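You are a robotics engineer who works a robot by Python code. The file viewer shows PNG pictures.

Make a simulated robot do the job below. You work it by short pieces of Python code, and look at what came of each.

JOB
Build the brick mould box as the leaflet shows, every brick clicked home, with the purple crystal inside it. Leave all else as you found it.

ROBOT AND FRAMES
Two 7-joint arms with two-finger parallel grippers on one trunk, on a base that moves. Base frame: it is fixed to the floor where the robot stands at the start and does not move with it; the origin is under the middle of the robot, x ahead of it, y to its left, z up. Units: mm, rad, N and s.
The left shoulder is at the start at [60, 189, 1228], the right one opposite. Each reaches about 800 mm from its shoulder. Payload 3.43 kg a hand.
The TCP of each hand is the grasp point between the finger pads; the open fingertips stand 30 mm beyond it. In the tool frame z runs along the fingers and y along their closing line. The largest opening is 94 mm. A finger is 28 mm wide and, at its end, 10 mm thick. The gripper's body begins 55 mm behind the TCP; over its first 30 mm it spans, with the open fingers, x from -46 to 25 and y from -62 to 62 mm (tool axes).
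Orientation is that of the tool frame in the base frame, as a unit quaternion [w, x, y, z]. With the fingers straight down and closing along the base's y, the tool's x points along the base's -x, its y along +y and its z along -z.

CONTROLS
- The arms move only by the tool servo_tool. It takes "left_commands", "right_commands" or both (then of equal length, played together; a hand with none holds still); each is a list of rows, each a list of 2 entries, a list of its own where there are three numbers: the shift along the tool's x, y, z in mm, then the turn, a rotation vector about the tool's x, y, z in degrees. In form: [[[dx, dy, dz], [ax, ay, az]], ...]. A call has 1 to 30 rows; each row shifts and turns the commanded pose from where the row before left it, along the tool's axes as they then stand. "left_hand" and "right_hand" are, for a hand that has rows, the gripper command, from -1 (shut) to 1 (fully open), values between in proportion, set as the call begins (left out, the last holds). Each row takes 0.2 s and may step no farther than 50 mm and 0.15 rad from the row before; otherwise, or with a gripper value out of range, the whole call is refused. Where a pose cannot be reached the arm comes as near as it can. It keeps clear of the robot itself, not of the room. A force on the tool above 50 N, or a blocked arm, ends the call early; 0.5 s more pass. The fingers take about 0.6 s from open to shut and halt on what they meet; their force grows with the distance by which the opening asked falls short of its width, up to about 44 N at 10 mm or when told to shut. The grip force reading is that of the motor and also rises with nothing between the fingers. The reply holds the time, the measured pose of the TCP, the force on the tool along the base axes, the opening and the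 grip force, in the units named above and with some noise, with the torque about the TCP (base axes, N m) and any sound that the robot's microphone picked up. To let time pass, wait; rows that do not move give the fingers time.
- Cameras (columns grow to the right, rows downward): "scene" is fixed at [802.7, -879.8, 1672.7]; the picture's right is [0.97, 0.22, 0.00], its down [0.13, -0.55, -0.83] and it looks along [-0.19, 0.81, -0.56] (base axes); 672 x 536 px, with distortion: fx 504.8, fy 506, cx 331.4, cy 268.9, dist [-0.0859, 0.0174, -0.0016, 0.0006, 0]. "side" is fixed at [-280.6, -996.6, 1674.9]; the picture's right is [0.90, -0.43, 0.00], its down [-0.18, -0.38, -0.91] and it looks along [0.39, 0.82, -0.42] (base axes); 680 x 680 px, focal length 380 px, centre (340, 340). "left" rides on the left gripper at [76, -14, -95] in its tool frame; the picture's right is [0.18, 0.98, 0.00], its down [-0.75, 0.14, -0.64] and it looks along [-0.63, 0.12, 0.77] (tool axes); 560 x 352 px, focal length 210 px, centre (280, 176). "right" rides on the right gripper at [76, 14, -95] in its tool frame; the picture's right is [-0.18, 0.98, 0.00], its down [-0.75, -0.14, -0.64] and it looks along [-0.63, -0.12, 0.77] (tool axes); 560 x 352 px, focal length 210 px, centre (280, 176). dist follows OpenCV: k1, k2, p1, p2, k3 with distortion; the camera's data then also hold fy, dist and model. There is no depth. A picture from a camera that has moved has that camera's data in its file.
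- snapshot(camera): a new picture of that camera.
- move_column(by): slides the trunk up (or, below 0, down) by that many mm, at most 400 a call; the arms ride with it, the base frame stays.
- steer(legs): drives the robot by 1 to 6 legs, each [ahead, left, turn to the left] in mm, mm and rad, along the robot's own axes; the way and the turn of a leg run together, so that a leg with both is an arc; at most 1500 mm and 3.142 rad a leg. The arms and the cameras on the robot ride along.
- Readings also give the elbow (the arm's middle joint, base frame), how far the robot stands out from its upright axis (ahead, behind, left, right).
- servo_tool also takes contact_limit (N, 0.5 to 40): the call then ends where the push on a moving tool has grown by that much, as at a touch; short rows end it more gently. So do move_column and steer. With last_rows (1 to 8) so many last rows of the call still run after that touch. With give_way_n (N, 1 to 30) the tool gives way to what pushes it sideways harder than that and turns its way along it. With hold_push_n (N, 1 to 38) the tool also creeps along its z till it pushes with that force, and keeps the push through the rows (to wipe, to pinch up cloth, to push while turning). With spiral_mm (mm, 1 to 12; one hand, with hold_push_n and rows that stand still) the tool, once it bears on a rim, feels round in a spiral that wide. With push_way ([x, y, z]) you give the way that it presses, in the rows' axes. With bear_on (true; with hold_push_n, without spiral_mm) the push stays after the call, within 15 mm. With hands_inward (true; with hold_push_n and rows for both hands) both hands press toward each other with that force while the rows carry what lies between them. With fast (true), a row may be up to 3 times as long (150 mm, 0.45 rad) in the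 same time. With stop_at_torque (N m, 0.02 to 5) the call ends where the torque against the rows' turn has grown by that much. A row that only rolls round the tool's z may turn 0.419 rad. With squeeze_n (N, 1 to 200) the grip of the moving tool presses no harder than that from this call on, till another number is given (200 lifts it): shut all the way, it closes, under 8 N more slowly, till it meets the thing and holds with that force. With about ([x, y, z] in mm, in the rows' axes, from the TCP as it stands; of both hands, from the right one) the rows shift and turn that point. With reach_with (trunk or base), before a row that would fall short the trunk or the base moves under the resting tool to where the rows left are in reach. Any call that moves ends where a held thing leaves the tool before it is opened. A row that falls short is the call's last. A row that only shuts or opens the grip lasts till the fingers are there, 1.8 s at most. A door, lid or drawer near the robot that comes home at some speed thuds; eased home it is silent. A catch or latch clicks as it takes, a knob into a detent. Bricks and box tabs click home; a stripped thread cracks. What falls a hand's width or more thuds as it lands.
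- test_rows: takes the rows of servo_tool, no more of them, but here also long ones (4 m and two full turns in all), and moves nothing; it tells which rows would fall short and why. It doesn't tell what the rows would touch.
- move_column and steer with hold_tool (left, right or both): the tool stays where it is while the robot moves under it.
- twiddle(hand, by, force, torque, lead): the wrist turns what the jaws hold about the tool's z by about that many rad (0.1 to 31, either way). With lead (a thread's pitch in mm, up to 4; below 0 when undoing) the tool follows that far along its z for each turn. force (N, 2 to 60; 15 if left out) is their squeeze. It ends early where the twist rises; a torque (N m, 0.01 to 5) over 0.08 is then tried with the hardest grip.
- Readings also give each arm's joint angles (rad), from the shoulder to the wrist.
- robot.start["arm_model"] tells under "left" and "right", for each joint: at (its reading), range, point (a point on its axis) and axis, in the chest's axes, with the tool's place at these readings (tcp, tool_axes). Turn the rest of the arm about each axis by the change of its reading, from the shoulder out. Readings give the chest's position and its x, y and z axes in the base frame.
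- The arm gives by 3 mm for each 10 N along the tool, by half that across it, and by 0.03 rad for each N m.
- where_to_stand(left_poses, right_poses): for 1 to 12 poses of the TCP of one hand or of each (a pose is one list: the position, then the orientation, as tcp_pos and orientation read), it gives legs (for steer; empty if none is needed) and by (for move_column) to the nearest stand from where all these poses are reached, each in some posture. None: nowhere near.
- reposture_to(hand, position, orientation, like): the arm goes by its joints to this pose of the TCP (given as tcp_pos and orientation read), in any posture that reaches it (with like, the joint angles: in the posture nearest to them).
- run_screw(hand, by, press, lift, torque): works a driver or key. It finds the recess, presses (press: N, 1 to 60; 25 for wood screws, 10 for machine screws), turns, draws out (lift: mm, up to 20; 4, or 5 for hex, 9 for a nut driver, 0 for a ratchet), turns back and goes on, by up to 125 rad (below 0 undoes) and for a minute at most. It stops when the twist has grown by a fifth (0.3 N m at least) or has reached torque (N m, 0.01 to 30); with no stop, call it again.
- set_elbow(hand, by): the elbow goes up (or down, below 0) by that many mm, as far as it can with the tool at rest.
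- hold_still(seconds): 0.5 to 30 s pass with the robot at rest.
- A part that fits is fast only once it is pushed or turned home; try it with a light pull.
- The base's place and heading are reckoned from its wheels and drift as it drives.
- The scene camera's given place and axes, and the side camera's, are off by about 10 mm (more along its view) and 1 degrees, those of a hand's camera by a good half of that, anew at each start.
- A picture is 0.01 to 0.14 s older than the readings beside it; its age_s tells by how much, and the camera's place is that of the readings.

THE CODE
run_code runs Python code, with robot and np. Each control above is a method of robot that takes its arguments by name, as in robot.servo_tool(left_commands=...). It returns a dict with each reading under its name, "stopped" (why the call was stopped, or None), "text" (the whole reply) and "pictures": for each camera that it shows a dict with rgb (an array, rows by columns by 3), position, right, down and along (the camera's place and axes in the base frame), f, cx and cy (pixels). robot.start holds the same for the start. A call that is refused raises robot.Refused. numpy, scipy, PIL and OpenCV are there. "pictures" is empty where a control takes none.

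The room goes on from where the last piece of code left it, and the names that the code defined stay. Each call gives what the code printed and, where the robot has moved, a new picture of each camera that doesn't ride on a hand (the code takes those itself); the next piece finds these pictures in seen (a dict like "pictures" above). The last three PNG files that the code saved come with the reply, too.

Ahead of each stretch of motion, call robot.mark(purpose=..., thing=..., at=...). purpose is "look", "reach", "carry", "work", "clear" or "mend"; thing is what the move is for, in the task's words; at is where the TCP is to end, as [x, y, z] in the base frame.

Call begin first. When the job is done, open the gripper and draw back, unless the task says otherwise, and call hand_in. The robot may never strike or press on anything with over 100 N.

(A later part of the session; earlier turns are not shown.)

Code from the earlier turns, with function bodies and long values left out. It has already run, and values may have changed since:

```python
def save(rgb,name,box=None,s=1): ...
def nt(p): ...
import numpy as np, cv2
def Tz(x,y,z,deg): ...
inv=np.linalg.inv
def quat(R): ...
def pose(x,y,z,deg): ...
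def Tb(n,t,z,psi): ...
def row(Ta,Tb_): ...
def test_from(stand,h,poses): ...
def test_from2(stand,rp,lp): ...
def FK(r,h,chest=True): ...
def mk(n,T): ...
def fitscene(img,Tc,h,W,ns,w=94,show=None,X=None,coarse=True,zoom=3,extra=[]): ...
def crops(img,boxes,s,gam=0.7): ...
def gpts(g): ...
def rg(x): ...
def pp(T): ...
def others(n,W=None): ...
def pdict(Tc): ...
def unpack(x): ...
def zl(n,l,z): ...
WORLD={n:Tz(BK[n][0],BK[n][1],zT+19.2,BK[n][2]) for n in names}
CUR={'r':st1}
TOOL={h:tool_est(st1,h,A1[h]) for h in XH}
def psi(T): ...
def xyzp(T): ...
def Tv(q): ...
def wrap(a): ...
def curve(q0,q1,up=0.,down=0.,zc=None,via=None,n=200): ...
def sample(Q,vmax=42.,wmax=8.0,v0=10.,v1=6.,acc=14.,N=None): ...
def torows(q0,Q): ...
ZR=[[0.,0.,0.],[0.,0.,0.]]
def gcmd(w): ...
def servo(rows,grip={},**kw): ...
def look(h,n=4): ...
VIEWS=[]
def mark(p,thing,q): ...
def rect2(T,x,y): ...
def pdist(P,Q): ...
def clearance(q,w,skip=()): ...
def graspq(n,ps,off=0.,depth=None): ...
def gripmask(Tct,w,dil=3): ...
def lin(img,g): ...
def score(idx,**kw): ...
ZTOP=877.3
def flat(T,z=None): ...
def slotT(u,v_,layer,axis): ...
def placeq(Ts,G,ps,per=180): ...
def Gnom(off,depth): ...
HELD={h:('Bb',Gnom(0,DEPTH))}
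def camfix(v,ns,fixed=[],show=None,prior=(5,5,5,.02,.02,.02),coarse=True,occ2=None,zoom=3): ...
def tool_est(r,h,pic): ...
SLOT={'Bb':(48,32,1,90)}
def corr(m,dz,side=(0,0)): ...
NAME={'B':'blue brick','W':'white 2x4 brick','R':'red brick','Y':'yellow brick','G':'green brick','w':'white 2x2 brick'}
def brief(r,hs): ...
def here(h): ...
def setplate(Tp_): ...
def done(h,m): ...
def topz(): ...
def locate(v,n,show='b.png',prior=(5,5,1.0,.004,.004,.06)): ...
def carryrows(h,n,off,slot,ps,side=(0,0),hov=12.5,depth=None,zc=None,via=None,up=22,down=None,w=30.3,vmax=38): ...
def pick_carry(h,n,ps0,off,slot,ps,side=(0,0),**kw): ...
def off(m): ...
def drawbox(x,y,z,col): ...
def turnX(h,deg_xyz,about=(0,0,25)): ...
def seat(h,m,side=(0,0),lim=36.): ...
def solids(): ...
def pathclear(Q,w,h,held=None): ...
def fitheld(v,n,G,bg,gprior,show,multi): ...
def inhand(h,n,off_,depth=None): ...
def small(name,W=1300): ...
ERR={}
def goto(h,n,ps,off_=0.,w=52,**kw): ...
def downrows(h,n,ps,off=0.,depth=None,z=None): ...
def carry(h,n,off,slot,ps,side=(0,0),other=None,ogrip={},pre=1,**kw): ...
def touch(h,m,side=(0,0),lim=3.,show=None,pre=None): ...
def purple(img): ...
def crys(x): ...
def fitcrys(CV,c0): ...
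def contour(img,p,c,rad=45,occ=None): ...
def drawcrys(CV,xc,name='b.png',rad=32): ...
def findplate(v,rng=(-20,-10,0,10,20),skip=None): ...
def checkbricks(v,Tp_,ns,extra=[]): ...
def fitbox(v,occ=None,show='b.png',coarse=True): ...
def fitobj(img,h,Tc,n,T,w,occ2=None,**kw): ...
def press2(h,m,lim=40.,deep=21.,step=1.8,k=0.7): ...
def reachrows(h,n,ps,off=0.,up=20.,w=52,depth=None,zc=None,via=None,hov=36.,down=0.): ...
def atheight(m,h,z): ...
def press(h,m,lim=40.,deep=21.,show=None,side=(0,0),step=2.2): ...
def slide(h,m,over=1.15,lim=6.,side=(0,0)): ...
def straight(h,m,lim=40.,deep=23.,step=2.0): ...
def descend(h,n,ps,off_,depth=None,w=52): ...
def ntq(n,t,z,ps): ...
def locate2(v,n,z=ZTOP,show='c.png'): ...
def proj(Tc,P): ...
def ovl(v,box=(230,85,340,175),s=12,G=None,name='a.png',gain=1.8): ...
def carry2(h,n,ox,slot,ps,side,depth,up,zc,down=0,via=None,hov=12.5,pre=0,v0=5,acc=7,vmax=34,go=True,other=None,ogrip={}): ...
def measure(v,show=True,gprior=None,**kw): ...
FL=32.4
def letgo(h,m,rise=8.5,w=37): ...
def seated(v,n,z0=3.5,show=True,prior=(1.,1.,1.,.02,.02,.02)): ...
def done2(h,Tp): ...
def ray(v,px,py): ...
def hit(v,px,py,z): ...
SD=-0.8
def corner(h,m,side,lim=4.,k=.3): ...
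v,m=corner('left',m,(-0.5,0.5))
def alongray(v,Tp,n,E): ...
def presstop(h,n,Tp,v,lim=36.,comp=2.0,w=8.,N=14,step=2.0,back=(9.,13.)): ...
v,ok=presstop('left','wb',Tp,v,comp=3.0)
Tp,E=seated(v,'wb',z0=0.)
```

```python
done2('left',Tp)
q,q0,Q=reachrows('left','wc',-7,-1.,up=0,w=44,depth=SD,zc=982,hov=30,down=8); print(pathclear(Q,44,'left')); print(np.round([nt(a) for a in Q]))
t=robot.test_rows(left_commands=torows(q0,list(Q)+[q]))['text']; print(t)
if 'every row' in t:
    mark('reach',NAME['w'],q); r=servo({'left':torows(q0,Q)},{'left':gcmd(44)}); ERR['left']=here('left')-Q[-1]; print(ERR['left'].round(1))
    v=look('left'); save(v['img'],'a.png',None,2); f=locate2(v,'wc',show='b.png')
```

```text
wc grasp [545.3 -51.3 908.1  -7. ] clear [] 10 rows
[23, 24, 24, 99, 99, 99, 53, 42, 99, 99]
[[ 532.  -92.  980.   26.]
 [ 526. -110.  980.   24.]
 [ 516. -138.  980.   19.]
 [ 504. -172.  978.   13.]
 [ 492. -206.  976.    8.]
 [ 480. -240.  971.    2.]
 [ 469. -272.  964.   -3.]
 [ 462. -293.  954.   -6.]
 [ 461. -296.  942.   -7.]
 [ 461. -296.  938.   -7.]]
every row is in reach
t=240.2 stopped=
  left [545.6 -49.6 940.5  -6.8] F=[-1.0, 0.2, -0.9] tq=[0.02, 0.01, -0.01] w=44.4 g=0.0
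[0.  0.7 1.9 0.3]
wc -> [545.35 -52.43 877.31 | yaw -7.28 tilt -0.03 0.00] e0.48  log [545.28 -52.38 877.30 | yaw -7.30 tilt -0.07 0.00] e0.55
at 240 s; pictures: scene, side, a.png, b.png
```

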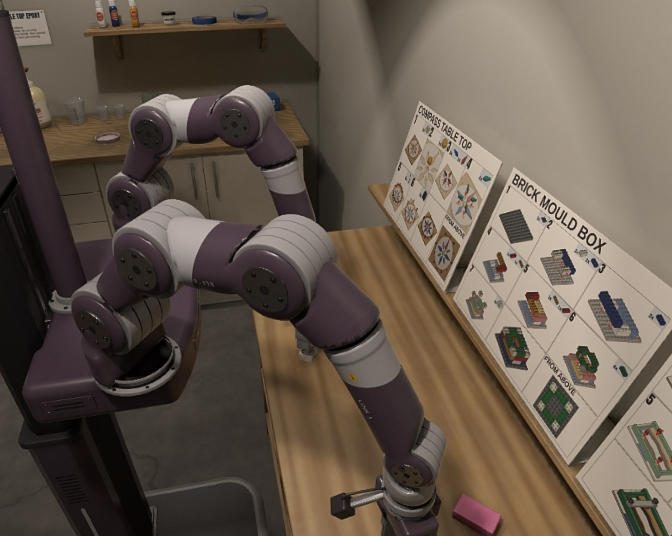

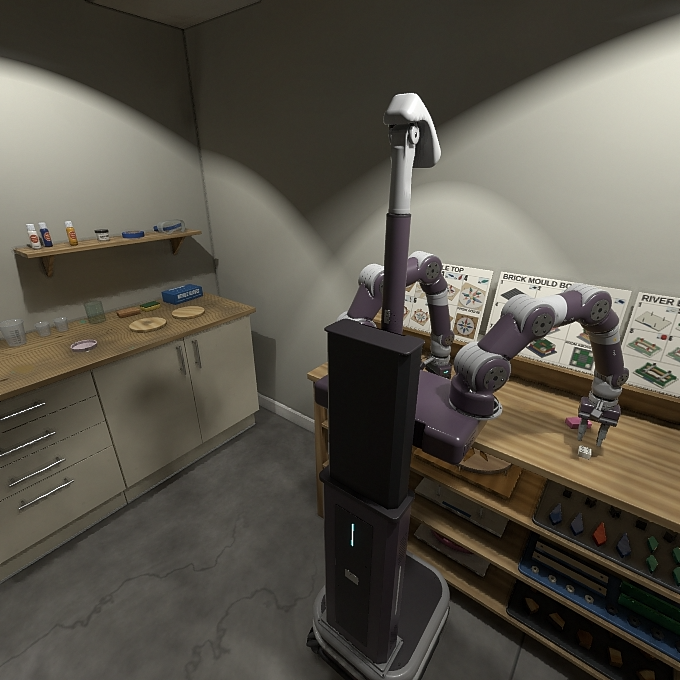

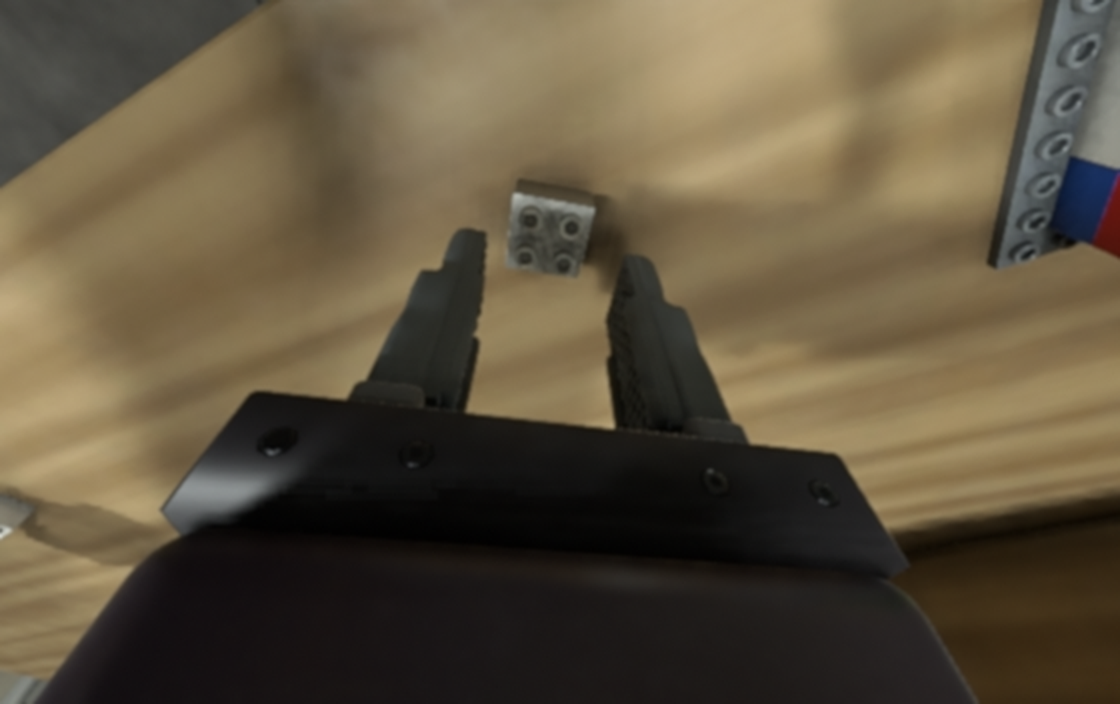

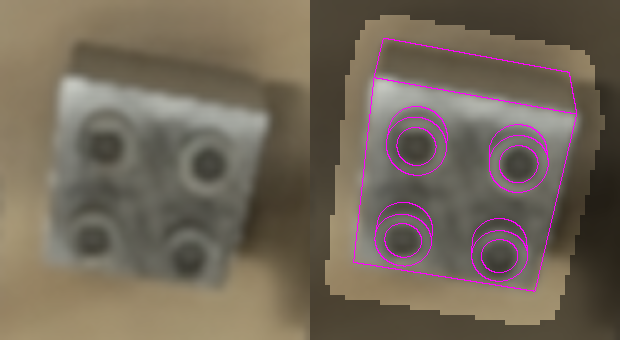

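```python
vr=look('right'); f=locate2(vr,'wd',show=None); f2=fitobj(vr['img'],'right',vr['Tc'],'wd',WORLD['wd'],vr['w'],fixed=[],prior=(5,5,2.,.004,.004,.06)); print(pp(f2['T']),pp(f2['Tlog']))
ql,rl=downrows('left','wc',-7,-0.5,-1.1,z=ZTOP); qr,rr=downrows('right','wd',33,-1.,-0.6,z=ZTOP); print(ql,qr,len(rl),len(rr))
mark('reach',NAME['w'],ql); r=servo({'left':rl,'right':rr},{'right':gcmd(44)},contact_limit=6.)
ox,dep,G=inhand('left','wc',-.5,-1.); print(ox,dep,'kin',ZTOP+30-TOOL['left'][2,3]); v=VIEWS[-1]; save(v['img'],'a.png',None,2)
import shutil; shutil.copy('c.png','b.png')
oxr,depr,Gr=inhand('right','wd',-1.,-.6); print(oxr,depr,'kin',ZTOP+30-TOOL['right'][2,3])
```

```text
wd -> [795.68 -468.08 877.31 | yaw 33.77 tilt -0.06 -0.11] e0.86  log [795.67 -468.00 877.31 | yaw 33.87 tilt -0.19 -0.07] e0.76
[795.58 -468.12 877.54 | yaw 33.74 tilt -0.07 -0.33] [795.01 -468.34 878.86 | yaw 33.66 tilt -0.03 -0.26]
[544.853 -52.365 908.4    -7.283] [ 794.849 -468.636  907.9     33.771] 4 5
t=242.5 stopped=
  left [543.7 -53.8 906.9  -7.7] F=[-0.1, 0.1, -0.6] tq=[0.01, 0.01, 0.0] w=44.4 g=0.0
  right [ 795.7 -469.2  908.2   33.8] F=[-0.2, -0.5, -0.8] tq=[-0.01, -0.02, -0.01] w=44.4 g=0.0
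 in hand [-0.43 2.02 28.70 | yaw -0.47 tilt -0.33 -0.12] e0.27
-0.4326415749097805 1.2979034763543496 kin -0.312555588162013
 in hand [-0.26 0.99 31.20 | yaw 0.01 tilt -0.04 0.07] e0.54
-0.26395859620663487 -1.1979245848367555 kin -1.6726475305296162
at 242 s; pictures: scene, side, a.png, b.png, c.png
```

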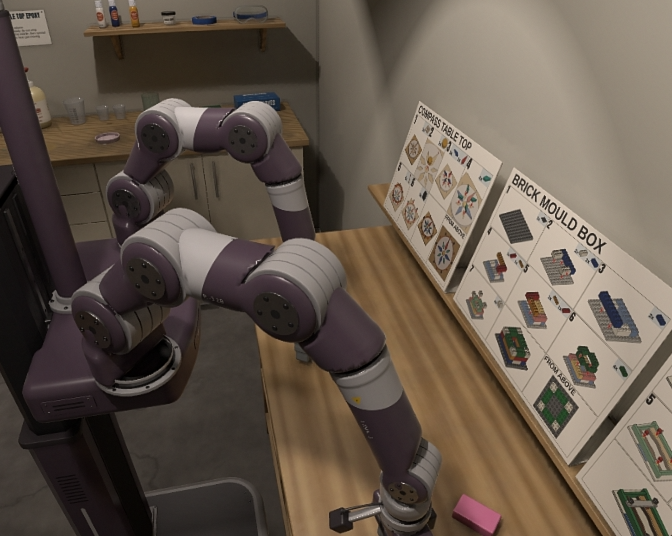

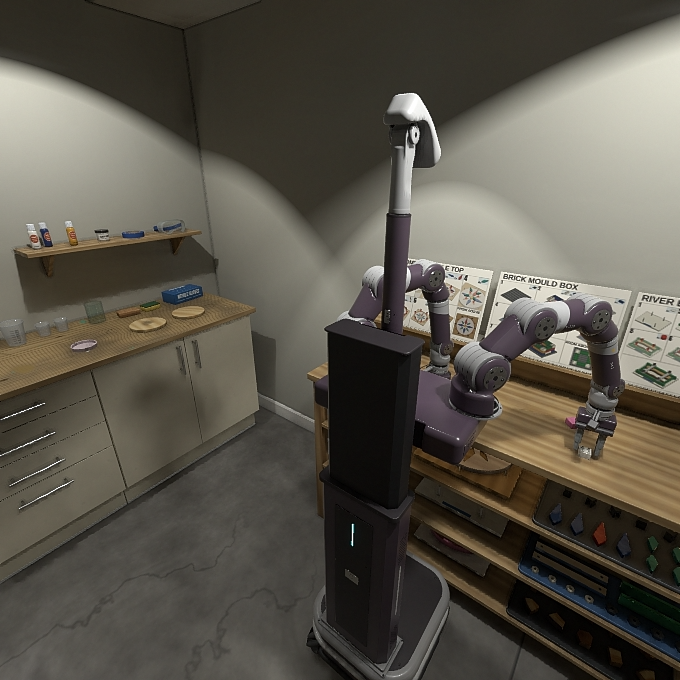

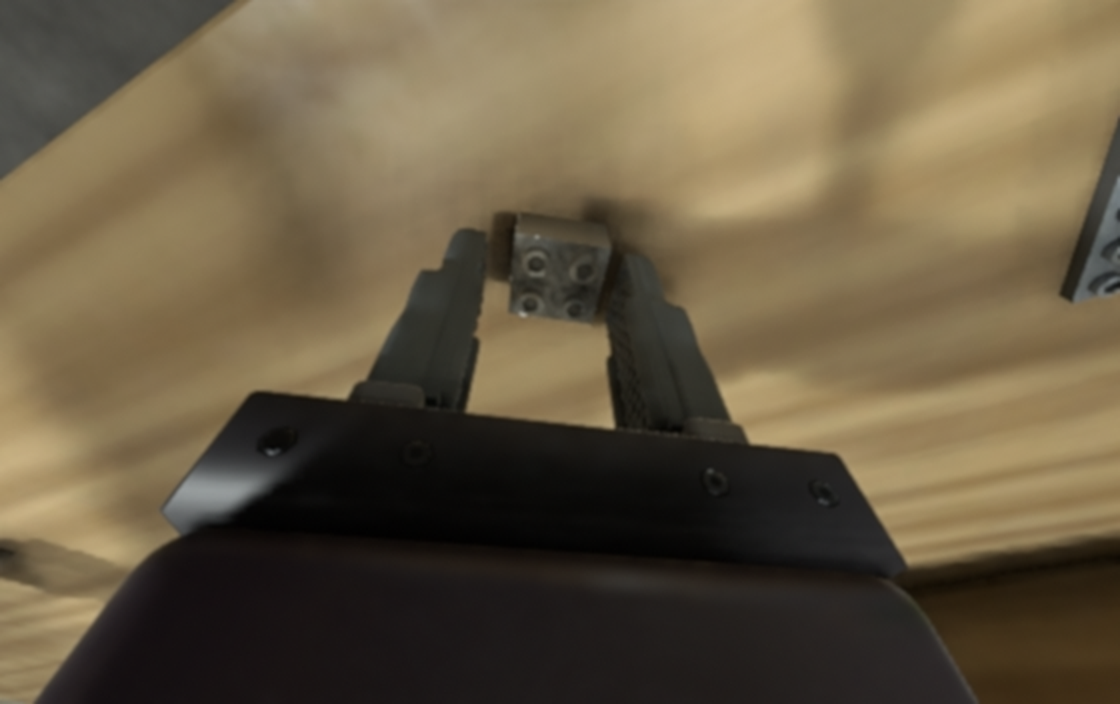

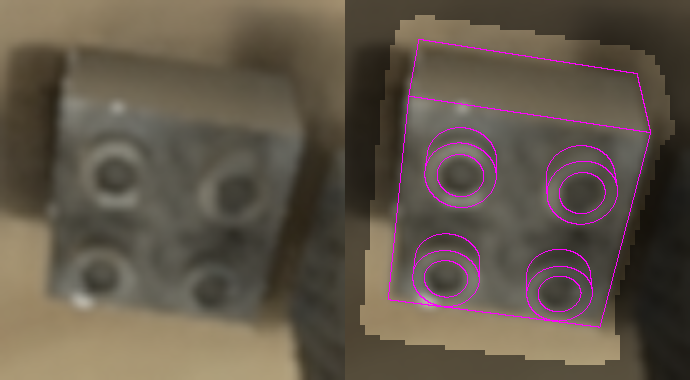

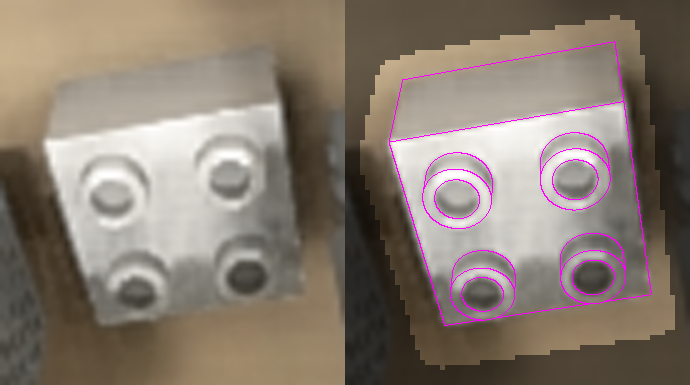

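```python
W_=WORLD['wc'].copy()
carry2('left','wc',-1.2,(-48,48,3,0),27,(-7,7),-0.1,up=24,zc=1022,down=20,pre=1,v0=4,acc=8,vmax=32,go=False)
```

```text
wc place [381.8 210.4 952.2  27.3] 17 rows; clear [99, 99, 99, 99, 99, 99, 99, 99, 88, 32, 32, 30, 26, 18, 22, 11, 8]
[[-26.0, -262.0, 17.0], [-26.0, -262.0, 28.0], [-26.0, -260.0, 48.0], [-27.0, -245.0, 70.0], [-30.0, -219.0, 86.0], [-32.0, -190.0, 96.0], [-35.0, -160.0, 104.0], [-38.0, -130.0, 109.0], [-41.0, -99.0, 112.0], [-44.0, -69.0, 113.0], [-46.0, -38.0, 113.0], [-49.0, -7.0, 112.0], [-52.0, 24.0, 107.0], [-54.0, 48.0, 99.0], [-55.0, 55.0, 84.0], [-55.0, 55.0, 73.0], [-55.0, 55.0, 70.0]]
every row is in reach
at 242 s; pictures: scene, side
```

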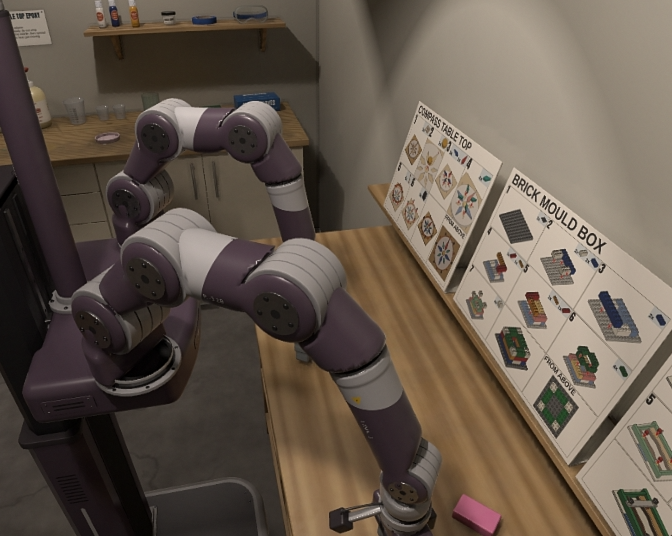

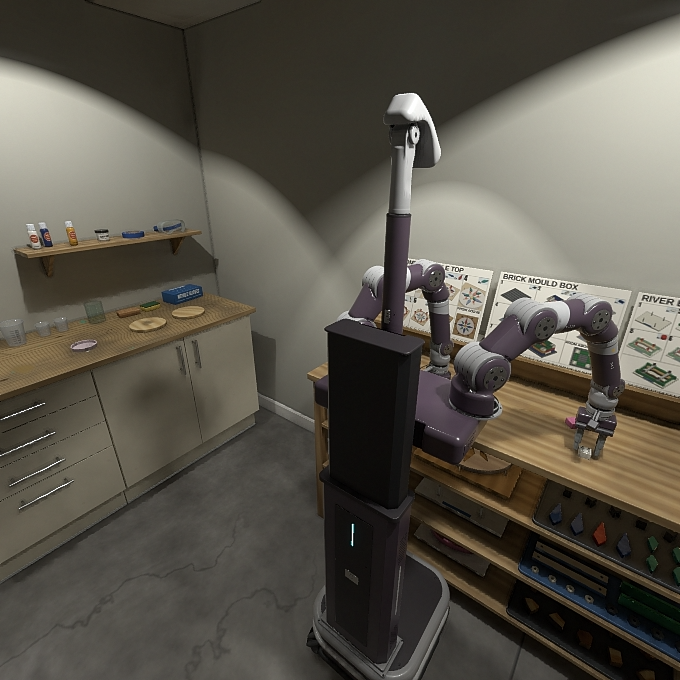

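```python
v=carry2('left','wc',-1.2,(-48,48,3,0),27,(-7,7),-0.1,up=24,zc=1018,down=20,pre=1,v0=4,acc=8,vmax=32)
m=measure(v,multi=True); small('b.png')
```

```text
wc place [381.8 210.4 952.2  27.3] 17 rows; clear [99, 99, 99, 99, 99, 99, 99, 99, 85, 29, 29, 28, 24, 17, 22, 11, 8]
[[-26.0, -262.0, 17.0], [-26.0, -262.0, 28.0], [-26.0, -260.0, 47.0], [-27.0, -245.0, 69.0], [-30.0, -218.0, 84.0], [-32.0, -189.0, 94.0], [-35.0, -160.0, 101.0], [-38.0, -129.0, 106.0], [-41.0, -99.0, 109.0], [-44.0, -69.0, 110.0], [-46.0, -38.0, 111.0], [-49.0, -7.0, 109.0], [-52.0, 23.0, 106.0], [-54.0, 48.0, 98.0], [-55.0, 55.0, 84.0], [-55.0, 55.0, 73.0], [-55.0, 55.0, 70.0]]
every row is in reach
t=247.3 stopped=
  left [373.9 216.8 964.9  27.4] F=[-0.4, 0.9, 0.6] tq=[0.05, -0.02, -0.01] w=30.8 g=16.6
  err [2.  2.2 0.5 0.2]
    try 0 [-0.74 -0.18 30.06 | yaw 0.13 tilt -0.34 -0.06] 0.60 0.45
    try -2.5 [-0.75 -0.18 30.06 | yaw 0.15 tilt -0.34 -0.05] 0.58 0.46
    try 2.5 [-0.74 -0.14 30.08 | yaw 0.06 tilt -0.39 -0.05] 0.46 0.46
 plate [447.44 190.16 864.36 | yaw 27.31 tilt 0.39 0.01] e0.75 | grip [-0.74 -0.18 30.06 | yaw 0.13 tilt -0.34 -0.06] e0.60 
 OFFSET u,v,z [-5.02  8.03 12.82] yaw -0.01 tilt -0.42 0.00
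at 247 s; pictures: scene, side, a.png, b.png
```

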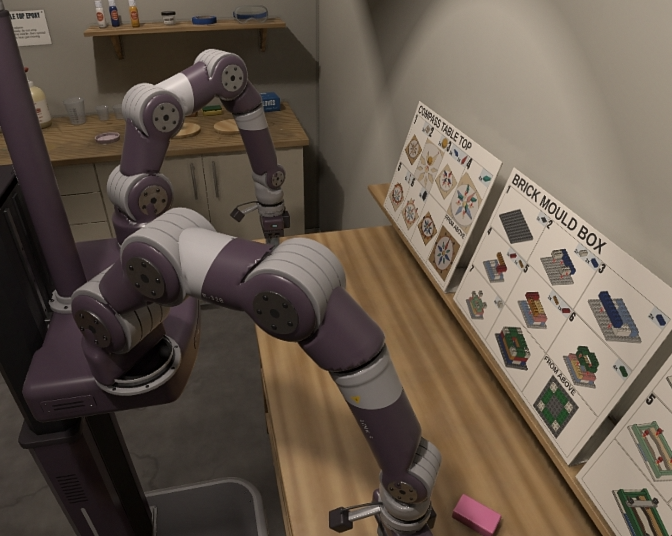

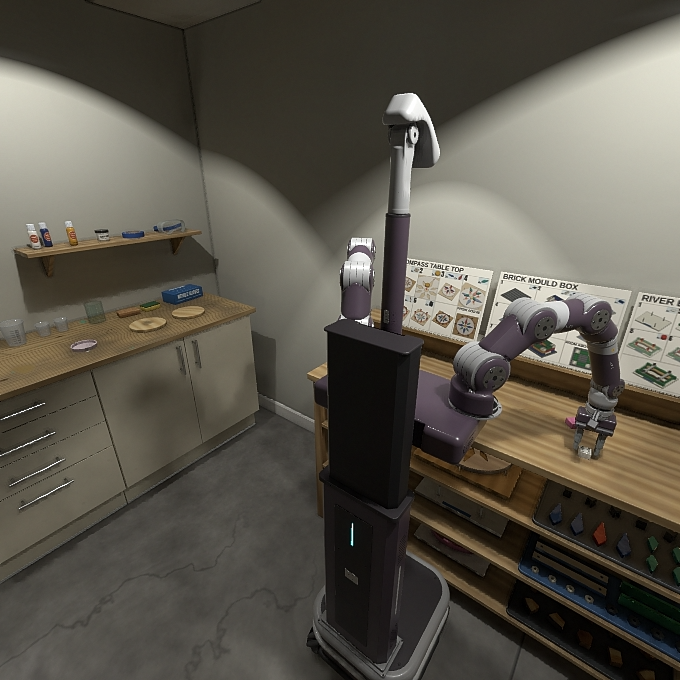

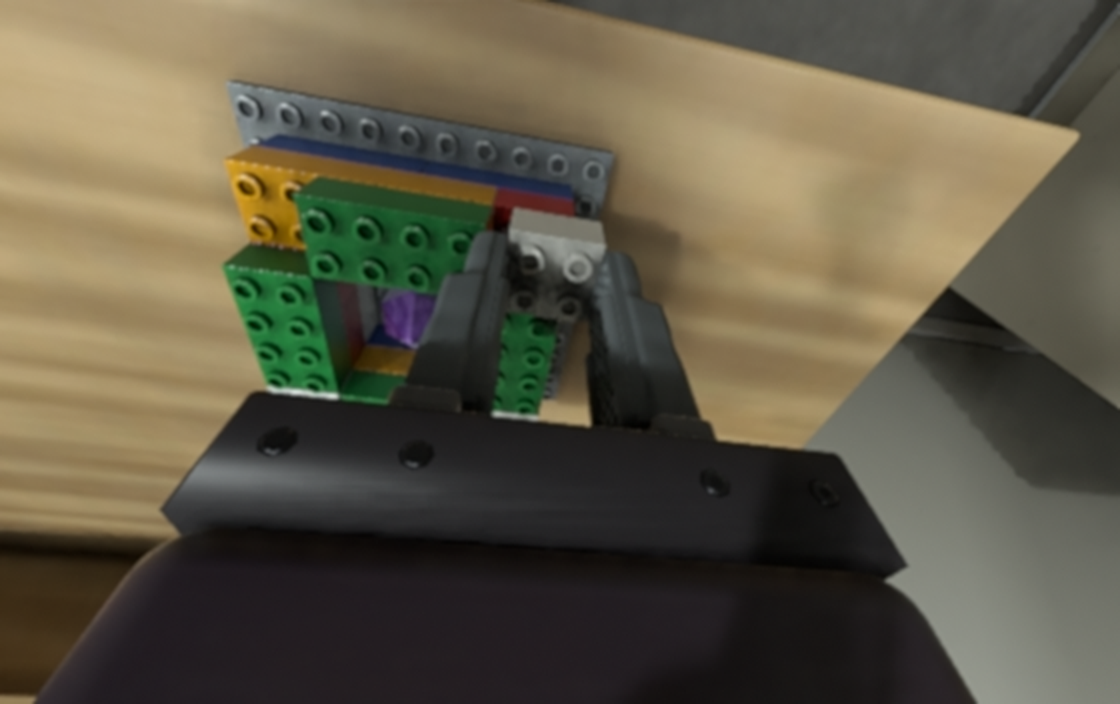

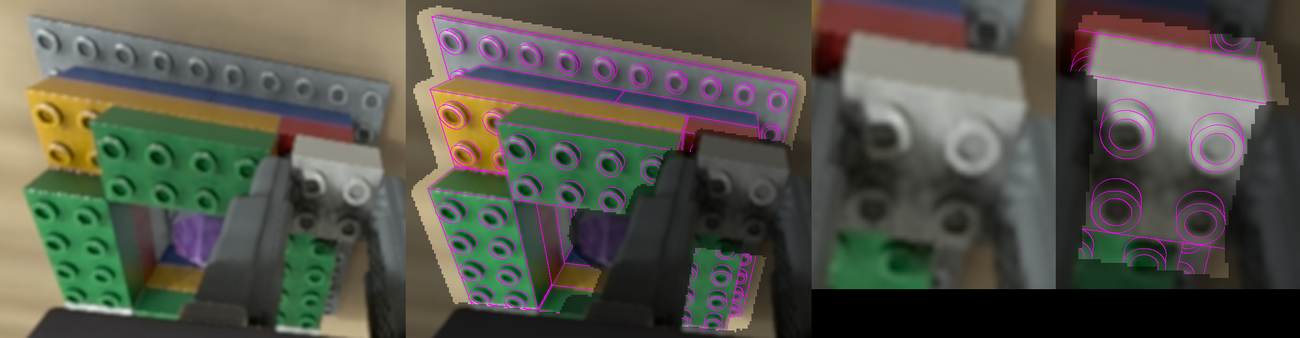

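```python
v,m=corner('left',m,(0.4,-0.6),k=.35)
```

```text
t=249.2 stopped=stopped in row 6 (left hand): the force on the tool changed by as much as w
  left [382.6 209.4 958.   27.3] F=[0.5, 0.0, -0.4] tq=[-0.01, -0.02, 0.03] w=30.8 g=16.4
 plate [447.64 189.78 864.85 | yaw 27.24 tilt 0.44 0.01] e0.73 | grip [-0.61 -0.16 30.00 | yaw 0.26 tilt -0.72 -0.19] e0.63 
 OFFSET u,v,z [-0.39 -0.52  6.6 ] yaw -0.08 tilt -0.77 0.15
 tcp in plate [-49.22  47.61  94.2 ]
at 249 s; pictures: scene, side, b.png
```

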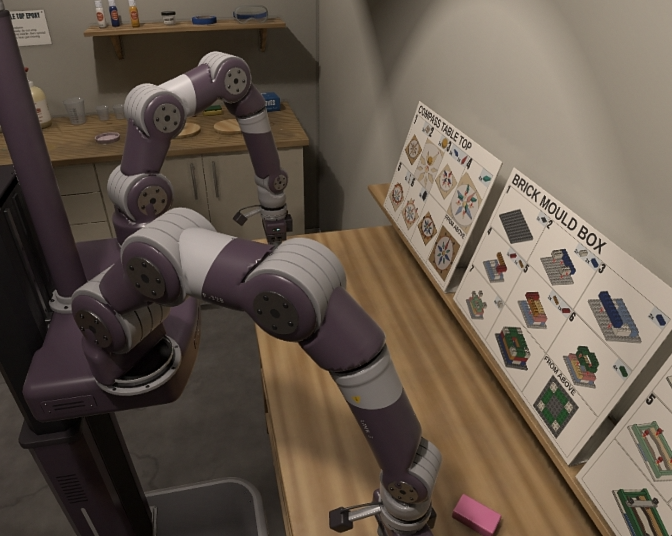

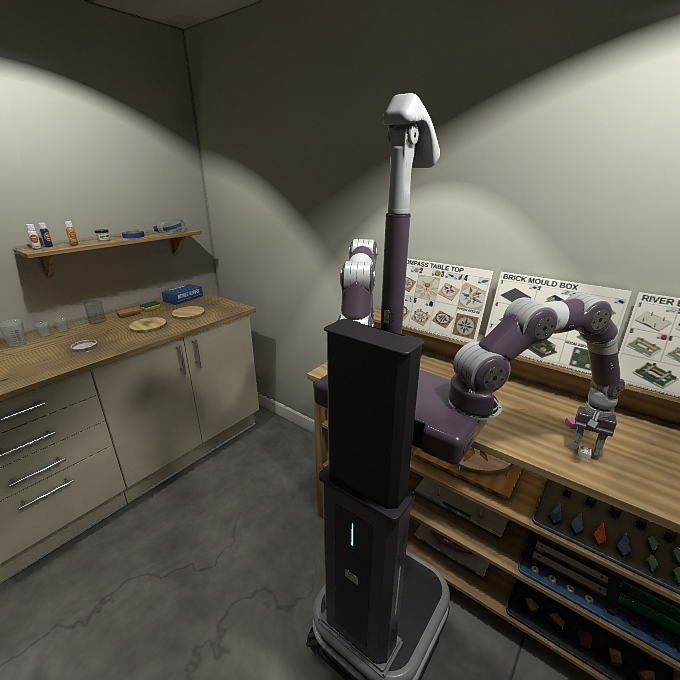

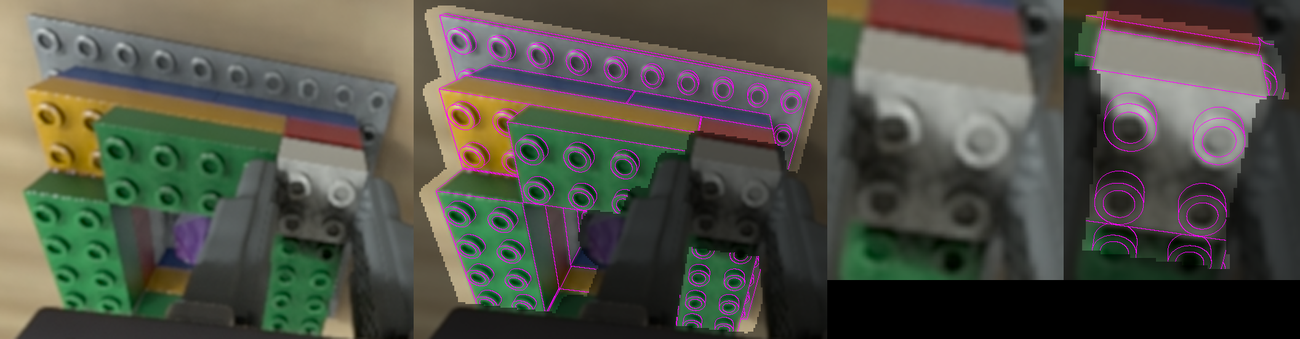

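```python
r=servo({'left':[[[-0.6,0.,0.],[0.,0.,0.]],[[-0.4,0.,0.],[0.,0.,0.]]]},contact_limit=4.)
v=look('left'); m=measure(v,show=None); print(' tcp in plate',(inv(m['P'])@v['tool'])[:3,3].round(2))
```

```text
t=249.8 stopped=
  left [382.9 209.3 957.9  27.3] F=[-1.2, 0.2, 0.7] tq=[-0.03, 0.01, -0.05] w=30.8 g=16.5
 plate [448.15 189.97 864.80 | yaw 27.21 tilt 0.44 0.04] e0.74 | grip [-0.60 -0.15 30.00 | yaw 0.27 tilt -0.71 -0.21] e0.63 
 OFFSET u,v,z [-0.54 -0.51  6.5 ] yaw -0.09 tilt -0.75 0.14
 tcp in plate [-49.35  47.64  94.1 ]
at 250 s; pictures: scene, side
```

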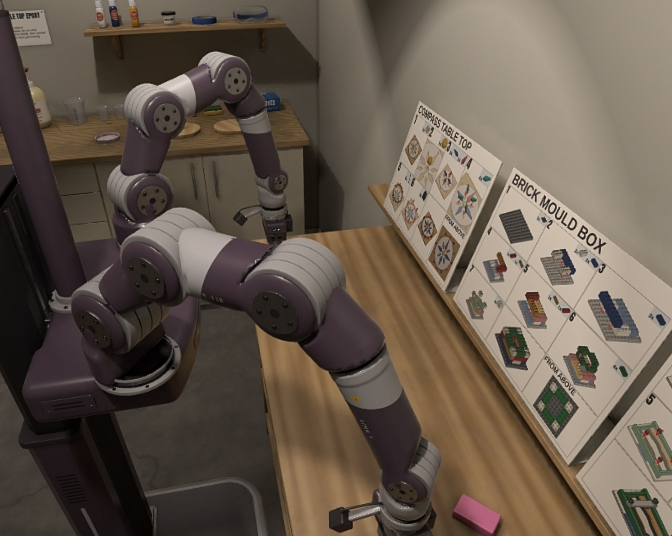

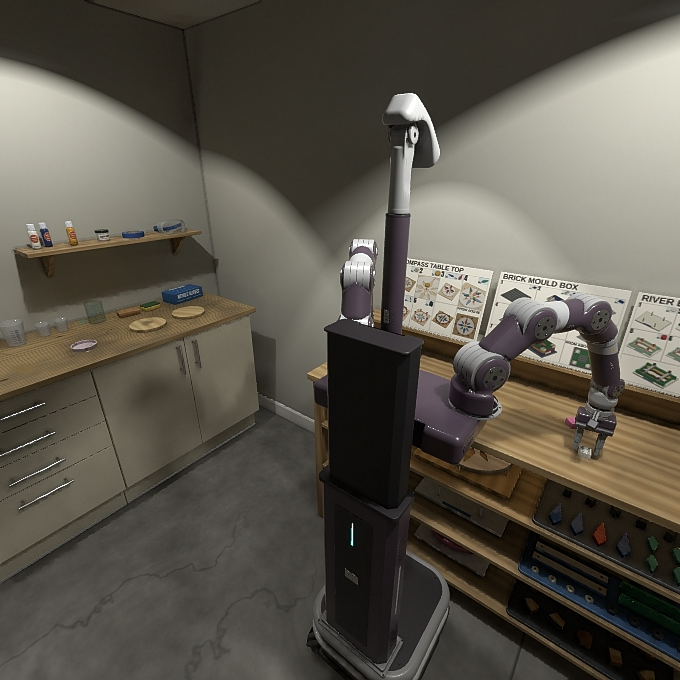

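```python
v=letgo('left',m); save(v['img'],'a.png',None,2)
Tp,E=seated(v,'wc'); alongray(v,Tp,'wc',E)
```

```text
t=251.3 stopped=
  left [386.2 209.7 966.   27.3] F=[-0.4, -0.3, 0.5] tq=[0.01, -0.02, -0.04] w=36.6 g=0.1
 plate [448.76 189.20 864.15 | yaw 27.25 tilt 0.37 0.01] e0.75  tcp in plate [-47.67  48.05 102.48] psi 0.10
  wc in slot [-1.00 0.05 4.81 | yaw 0.56 tilt -0.21 -0.14] e0.71
   if z=0.0: [1.48 0.42]
   if z=3.4: [-0.27  0.16]
   if z=4.4: [-0.79  0.08]
at 251 s; pictures: scene, side, a.png, b.png
```

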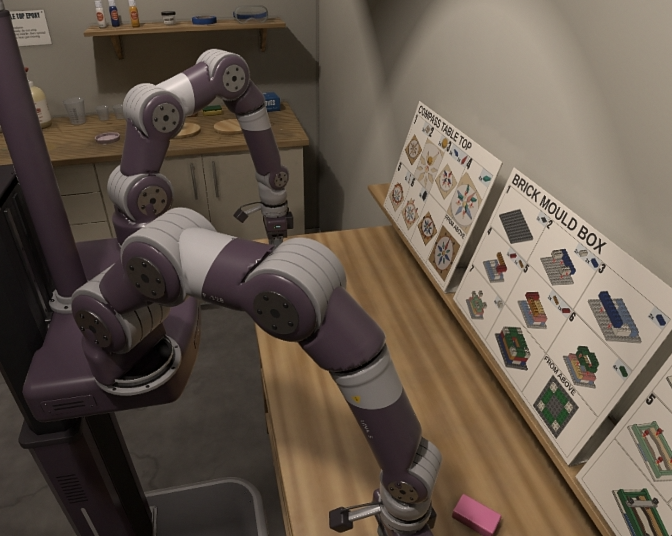

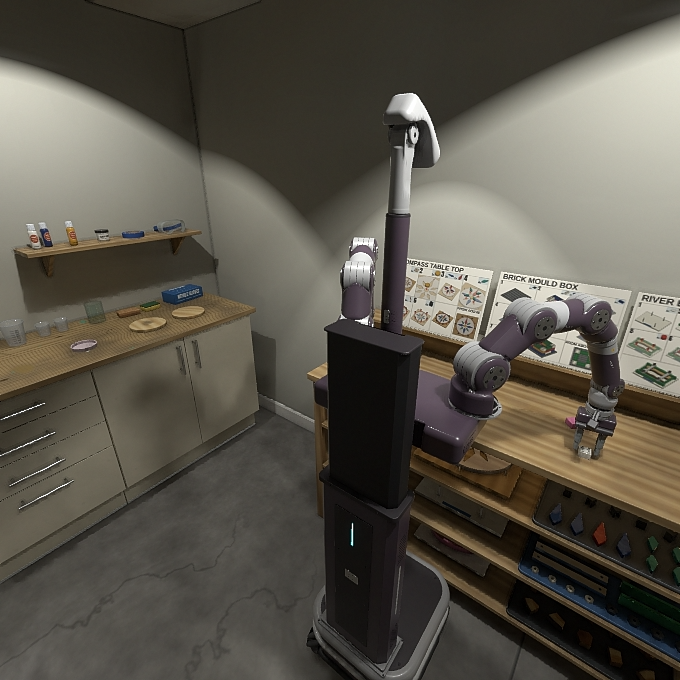

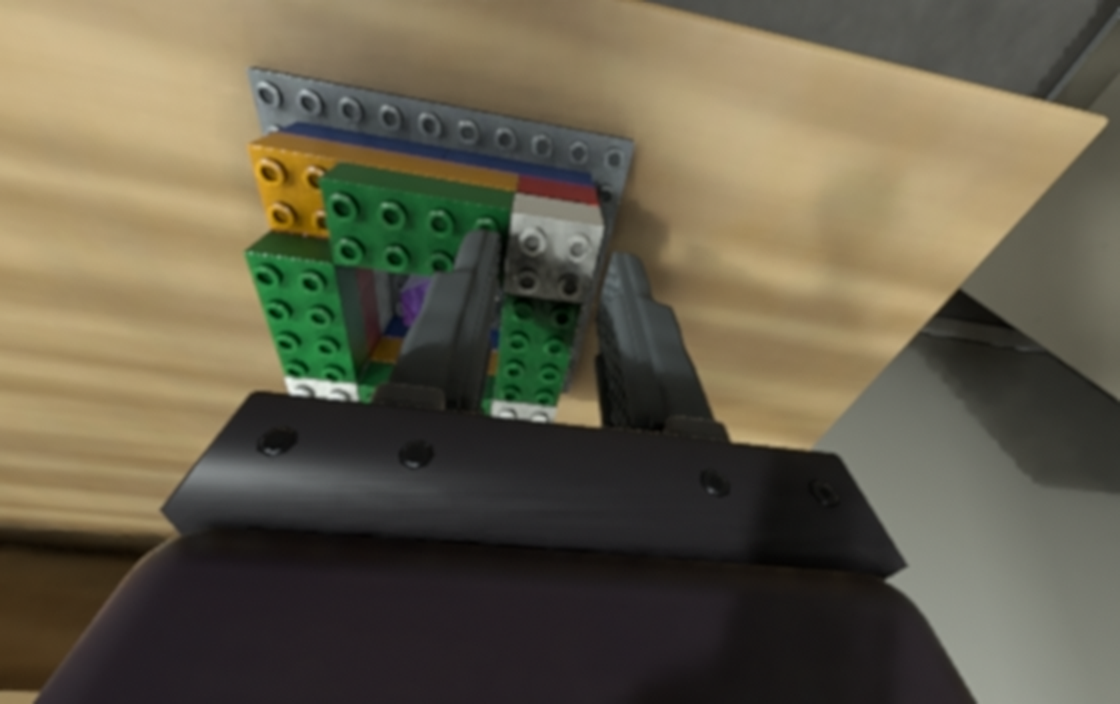

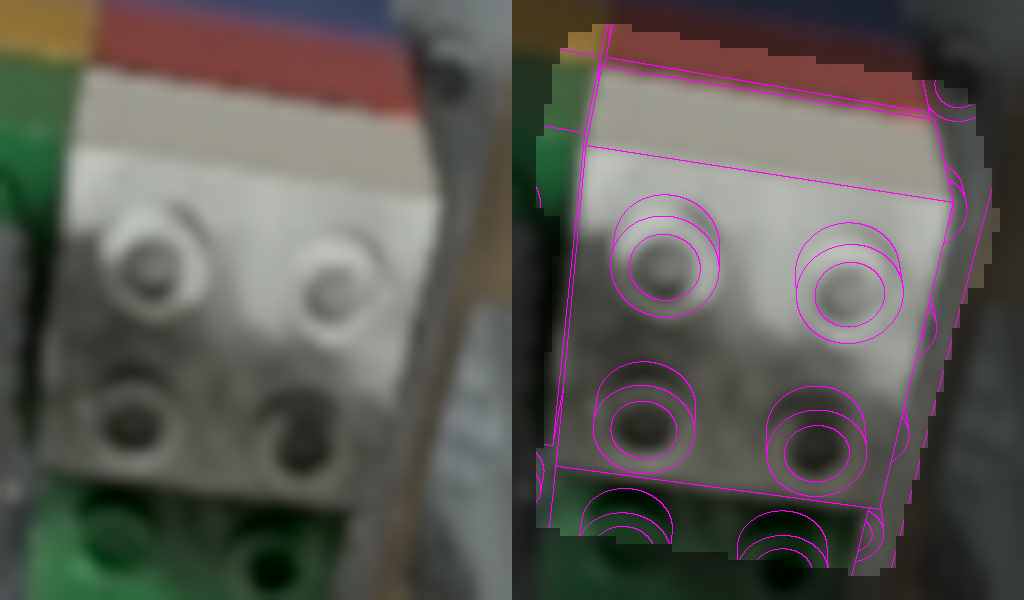

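```python
v,ok=presstop('left','wc',Tp,v,comp=0.8,N=14)
Tp,E=seated(v,'wc',z0=0. if ok else 4.); alongray(v,Tp,'wc',E)
```

```text
t=255.6 stopped=
  left [385.  213.2 979.3  27.4] F=[-0.4, -0.1, -0.3] tq=[0.0, 0.04, -0.01] w=7.4 g=0.1
  > a touch in row 14; it went on from row 16
  > heard: click
CLICK
None
 plate [449.20 189.81 864.40 | yaw 27.37 tilt 0.27 0.03] e0.75  tcp in plate [-48.74  50.44 114.76] psi 0.07
  wc in slot [-0.84 -0.28 1.98 | yaw 0.05 tilt -0.50 -0.26] e0.82
   if z=0.0: [ 0.1  -0.18]
   if z=3.4: [-1.51 -0.35]
   if z=4.4: [-1.98 -0.4 ]
at 256 s; pictures: scene, side, a.png, b.png
```

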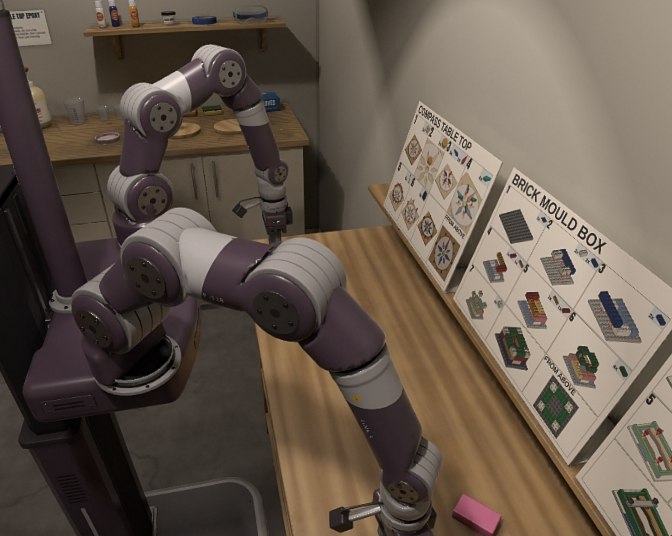

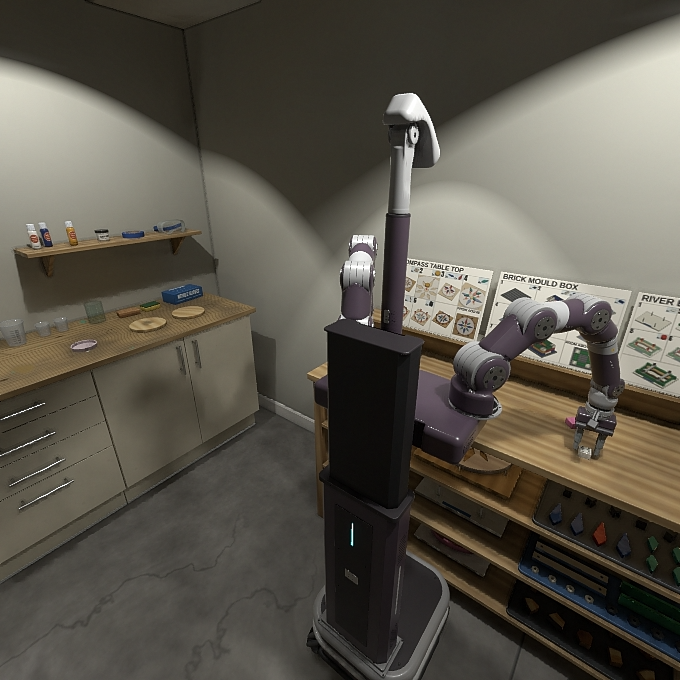

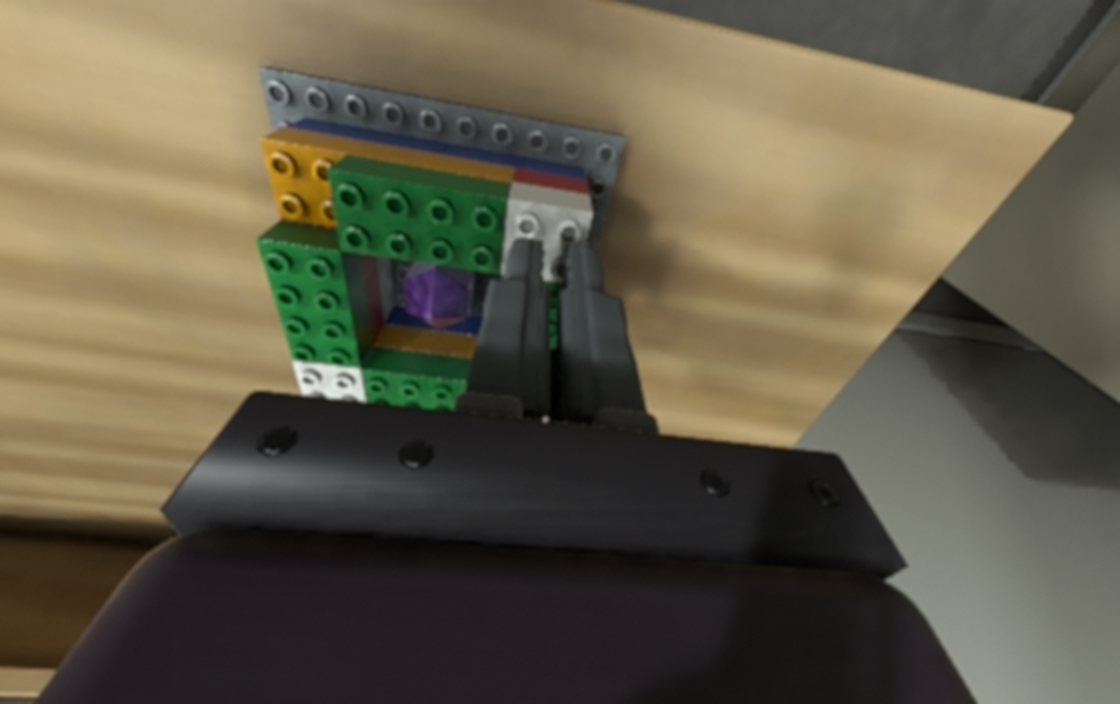

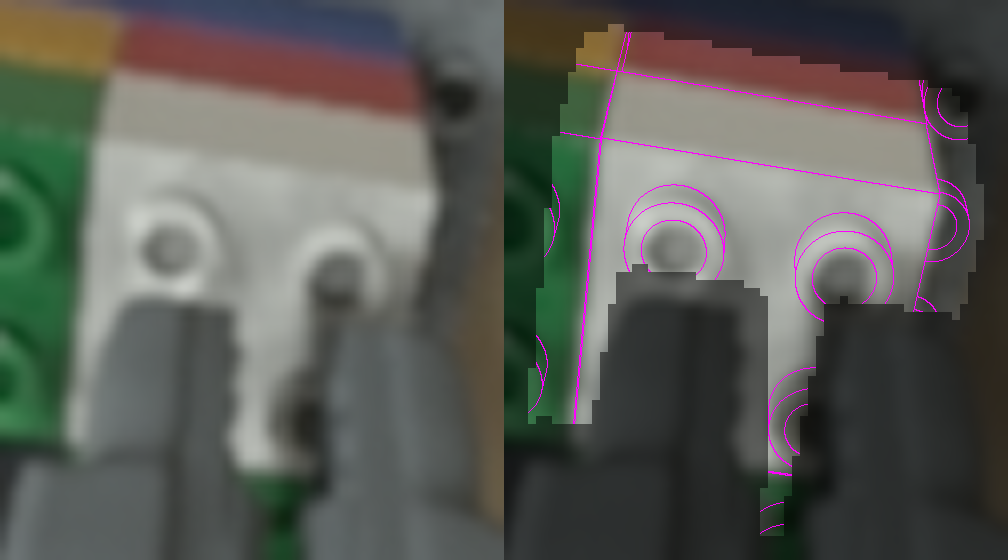

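```python
done2('left',Tp)
q0=here('left'); q1=ntq(455,165,1030,0); Q=sample(curve(q0,q1,8,0,zc=1025),vmax=36); print(pathclear(Q,60,'left'))
rl=torows(q0,Q); rr=[[[0.,0.4,0.6],[0.,0.,0.]]]*2
t=robot.test_rows(left_commands=rl)['text']; print(t)
mark('clear',NAME['w'],q1); r=servo({'left':rl,'right':rr},{'left':1.})
vl=look('left'); save(vl['img'],'a.png',None,2); Tp=fitbox(vl,show='b.png')
oxr,depr,Gr=inhand('right','wd',-.5,-.4); print(oxr,depr,'kin',ZTOP+30-TOOL['right'][2,3])
```

```text
[32, 40, 53, 62, 99, 99, 99, 99]
every row is in reach
t=257.7 stopped=
  left [ 330.5  354.4 1029.5   -0.1] F=[-0.4, -0.2, 0.2] tq=[0.01, 0.0, 0.02] w=94.1 g=0.0
  right [ 796.6 -467.2  907.4   33.8] F=[-0.2, -0.2, 0.0] tq=[0.01, 0.01, -0.01] w=44.4 g=0.0
 plate [447.67 189.46 865.22 | yaw 27.32 tilt 0.23 0.23] e0.75  tcp in plate [-29.58 201.23 163.84] psi -27.42
 in hand [0.55 -0.85 30.12 | yaw 0.08 tilt -0.10 -0.07] e0.52
0.5494914135157956 -0.1184289841919508 kin -0.6502834529363781
at 258 s; pictures: scene, side, a.png, b.png, c.png
```

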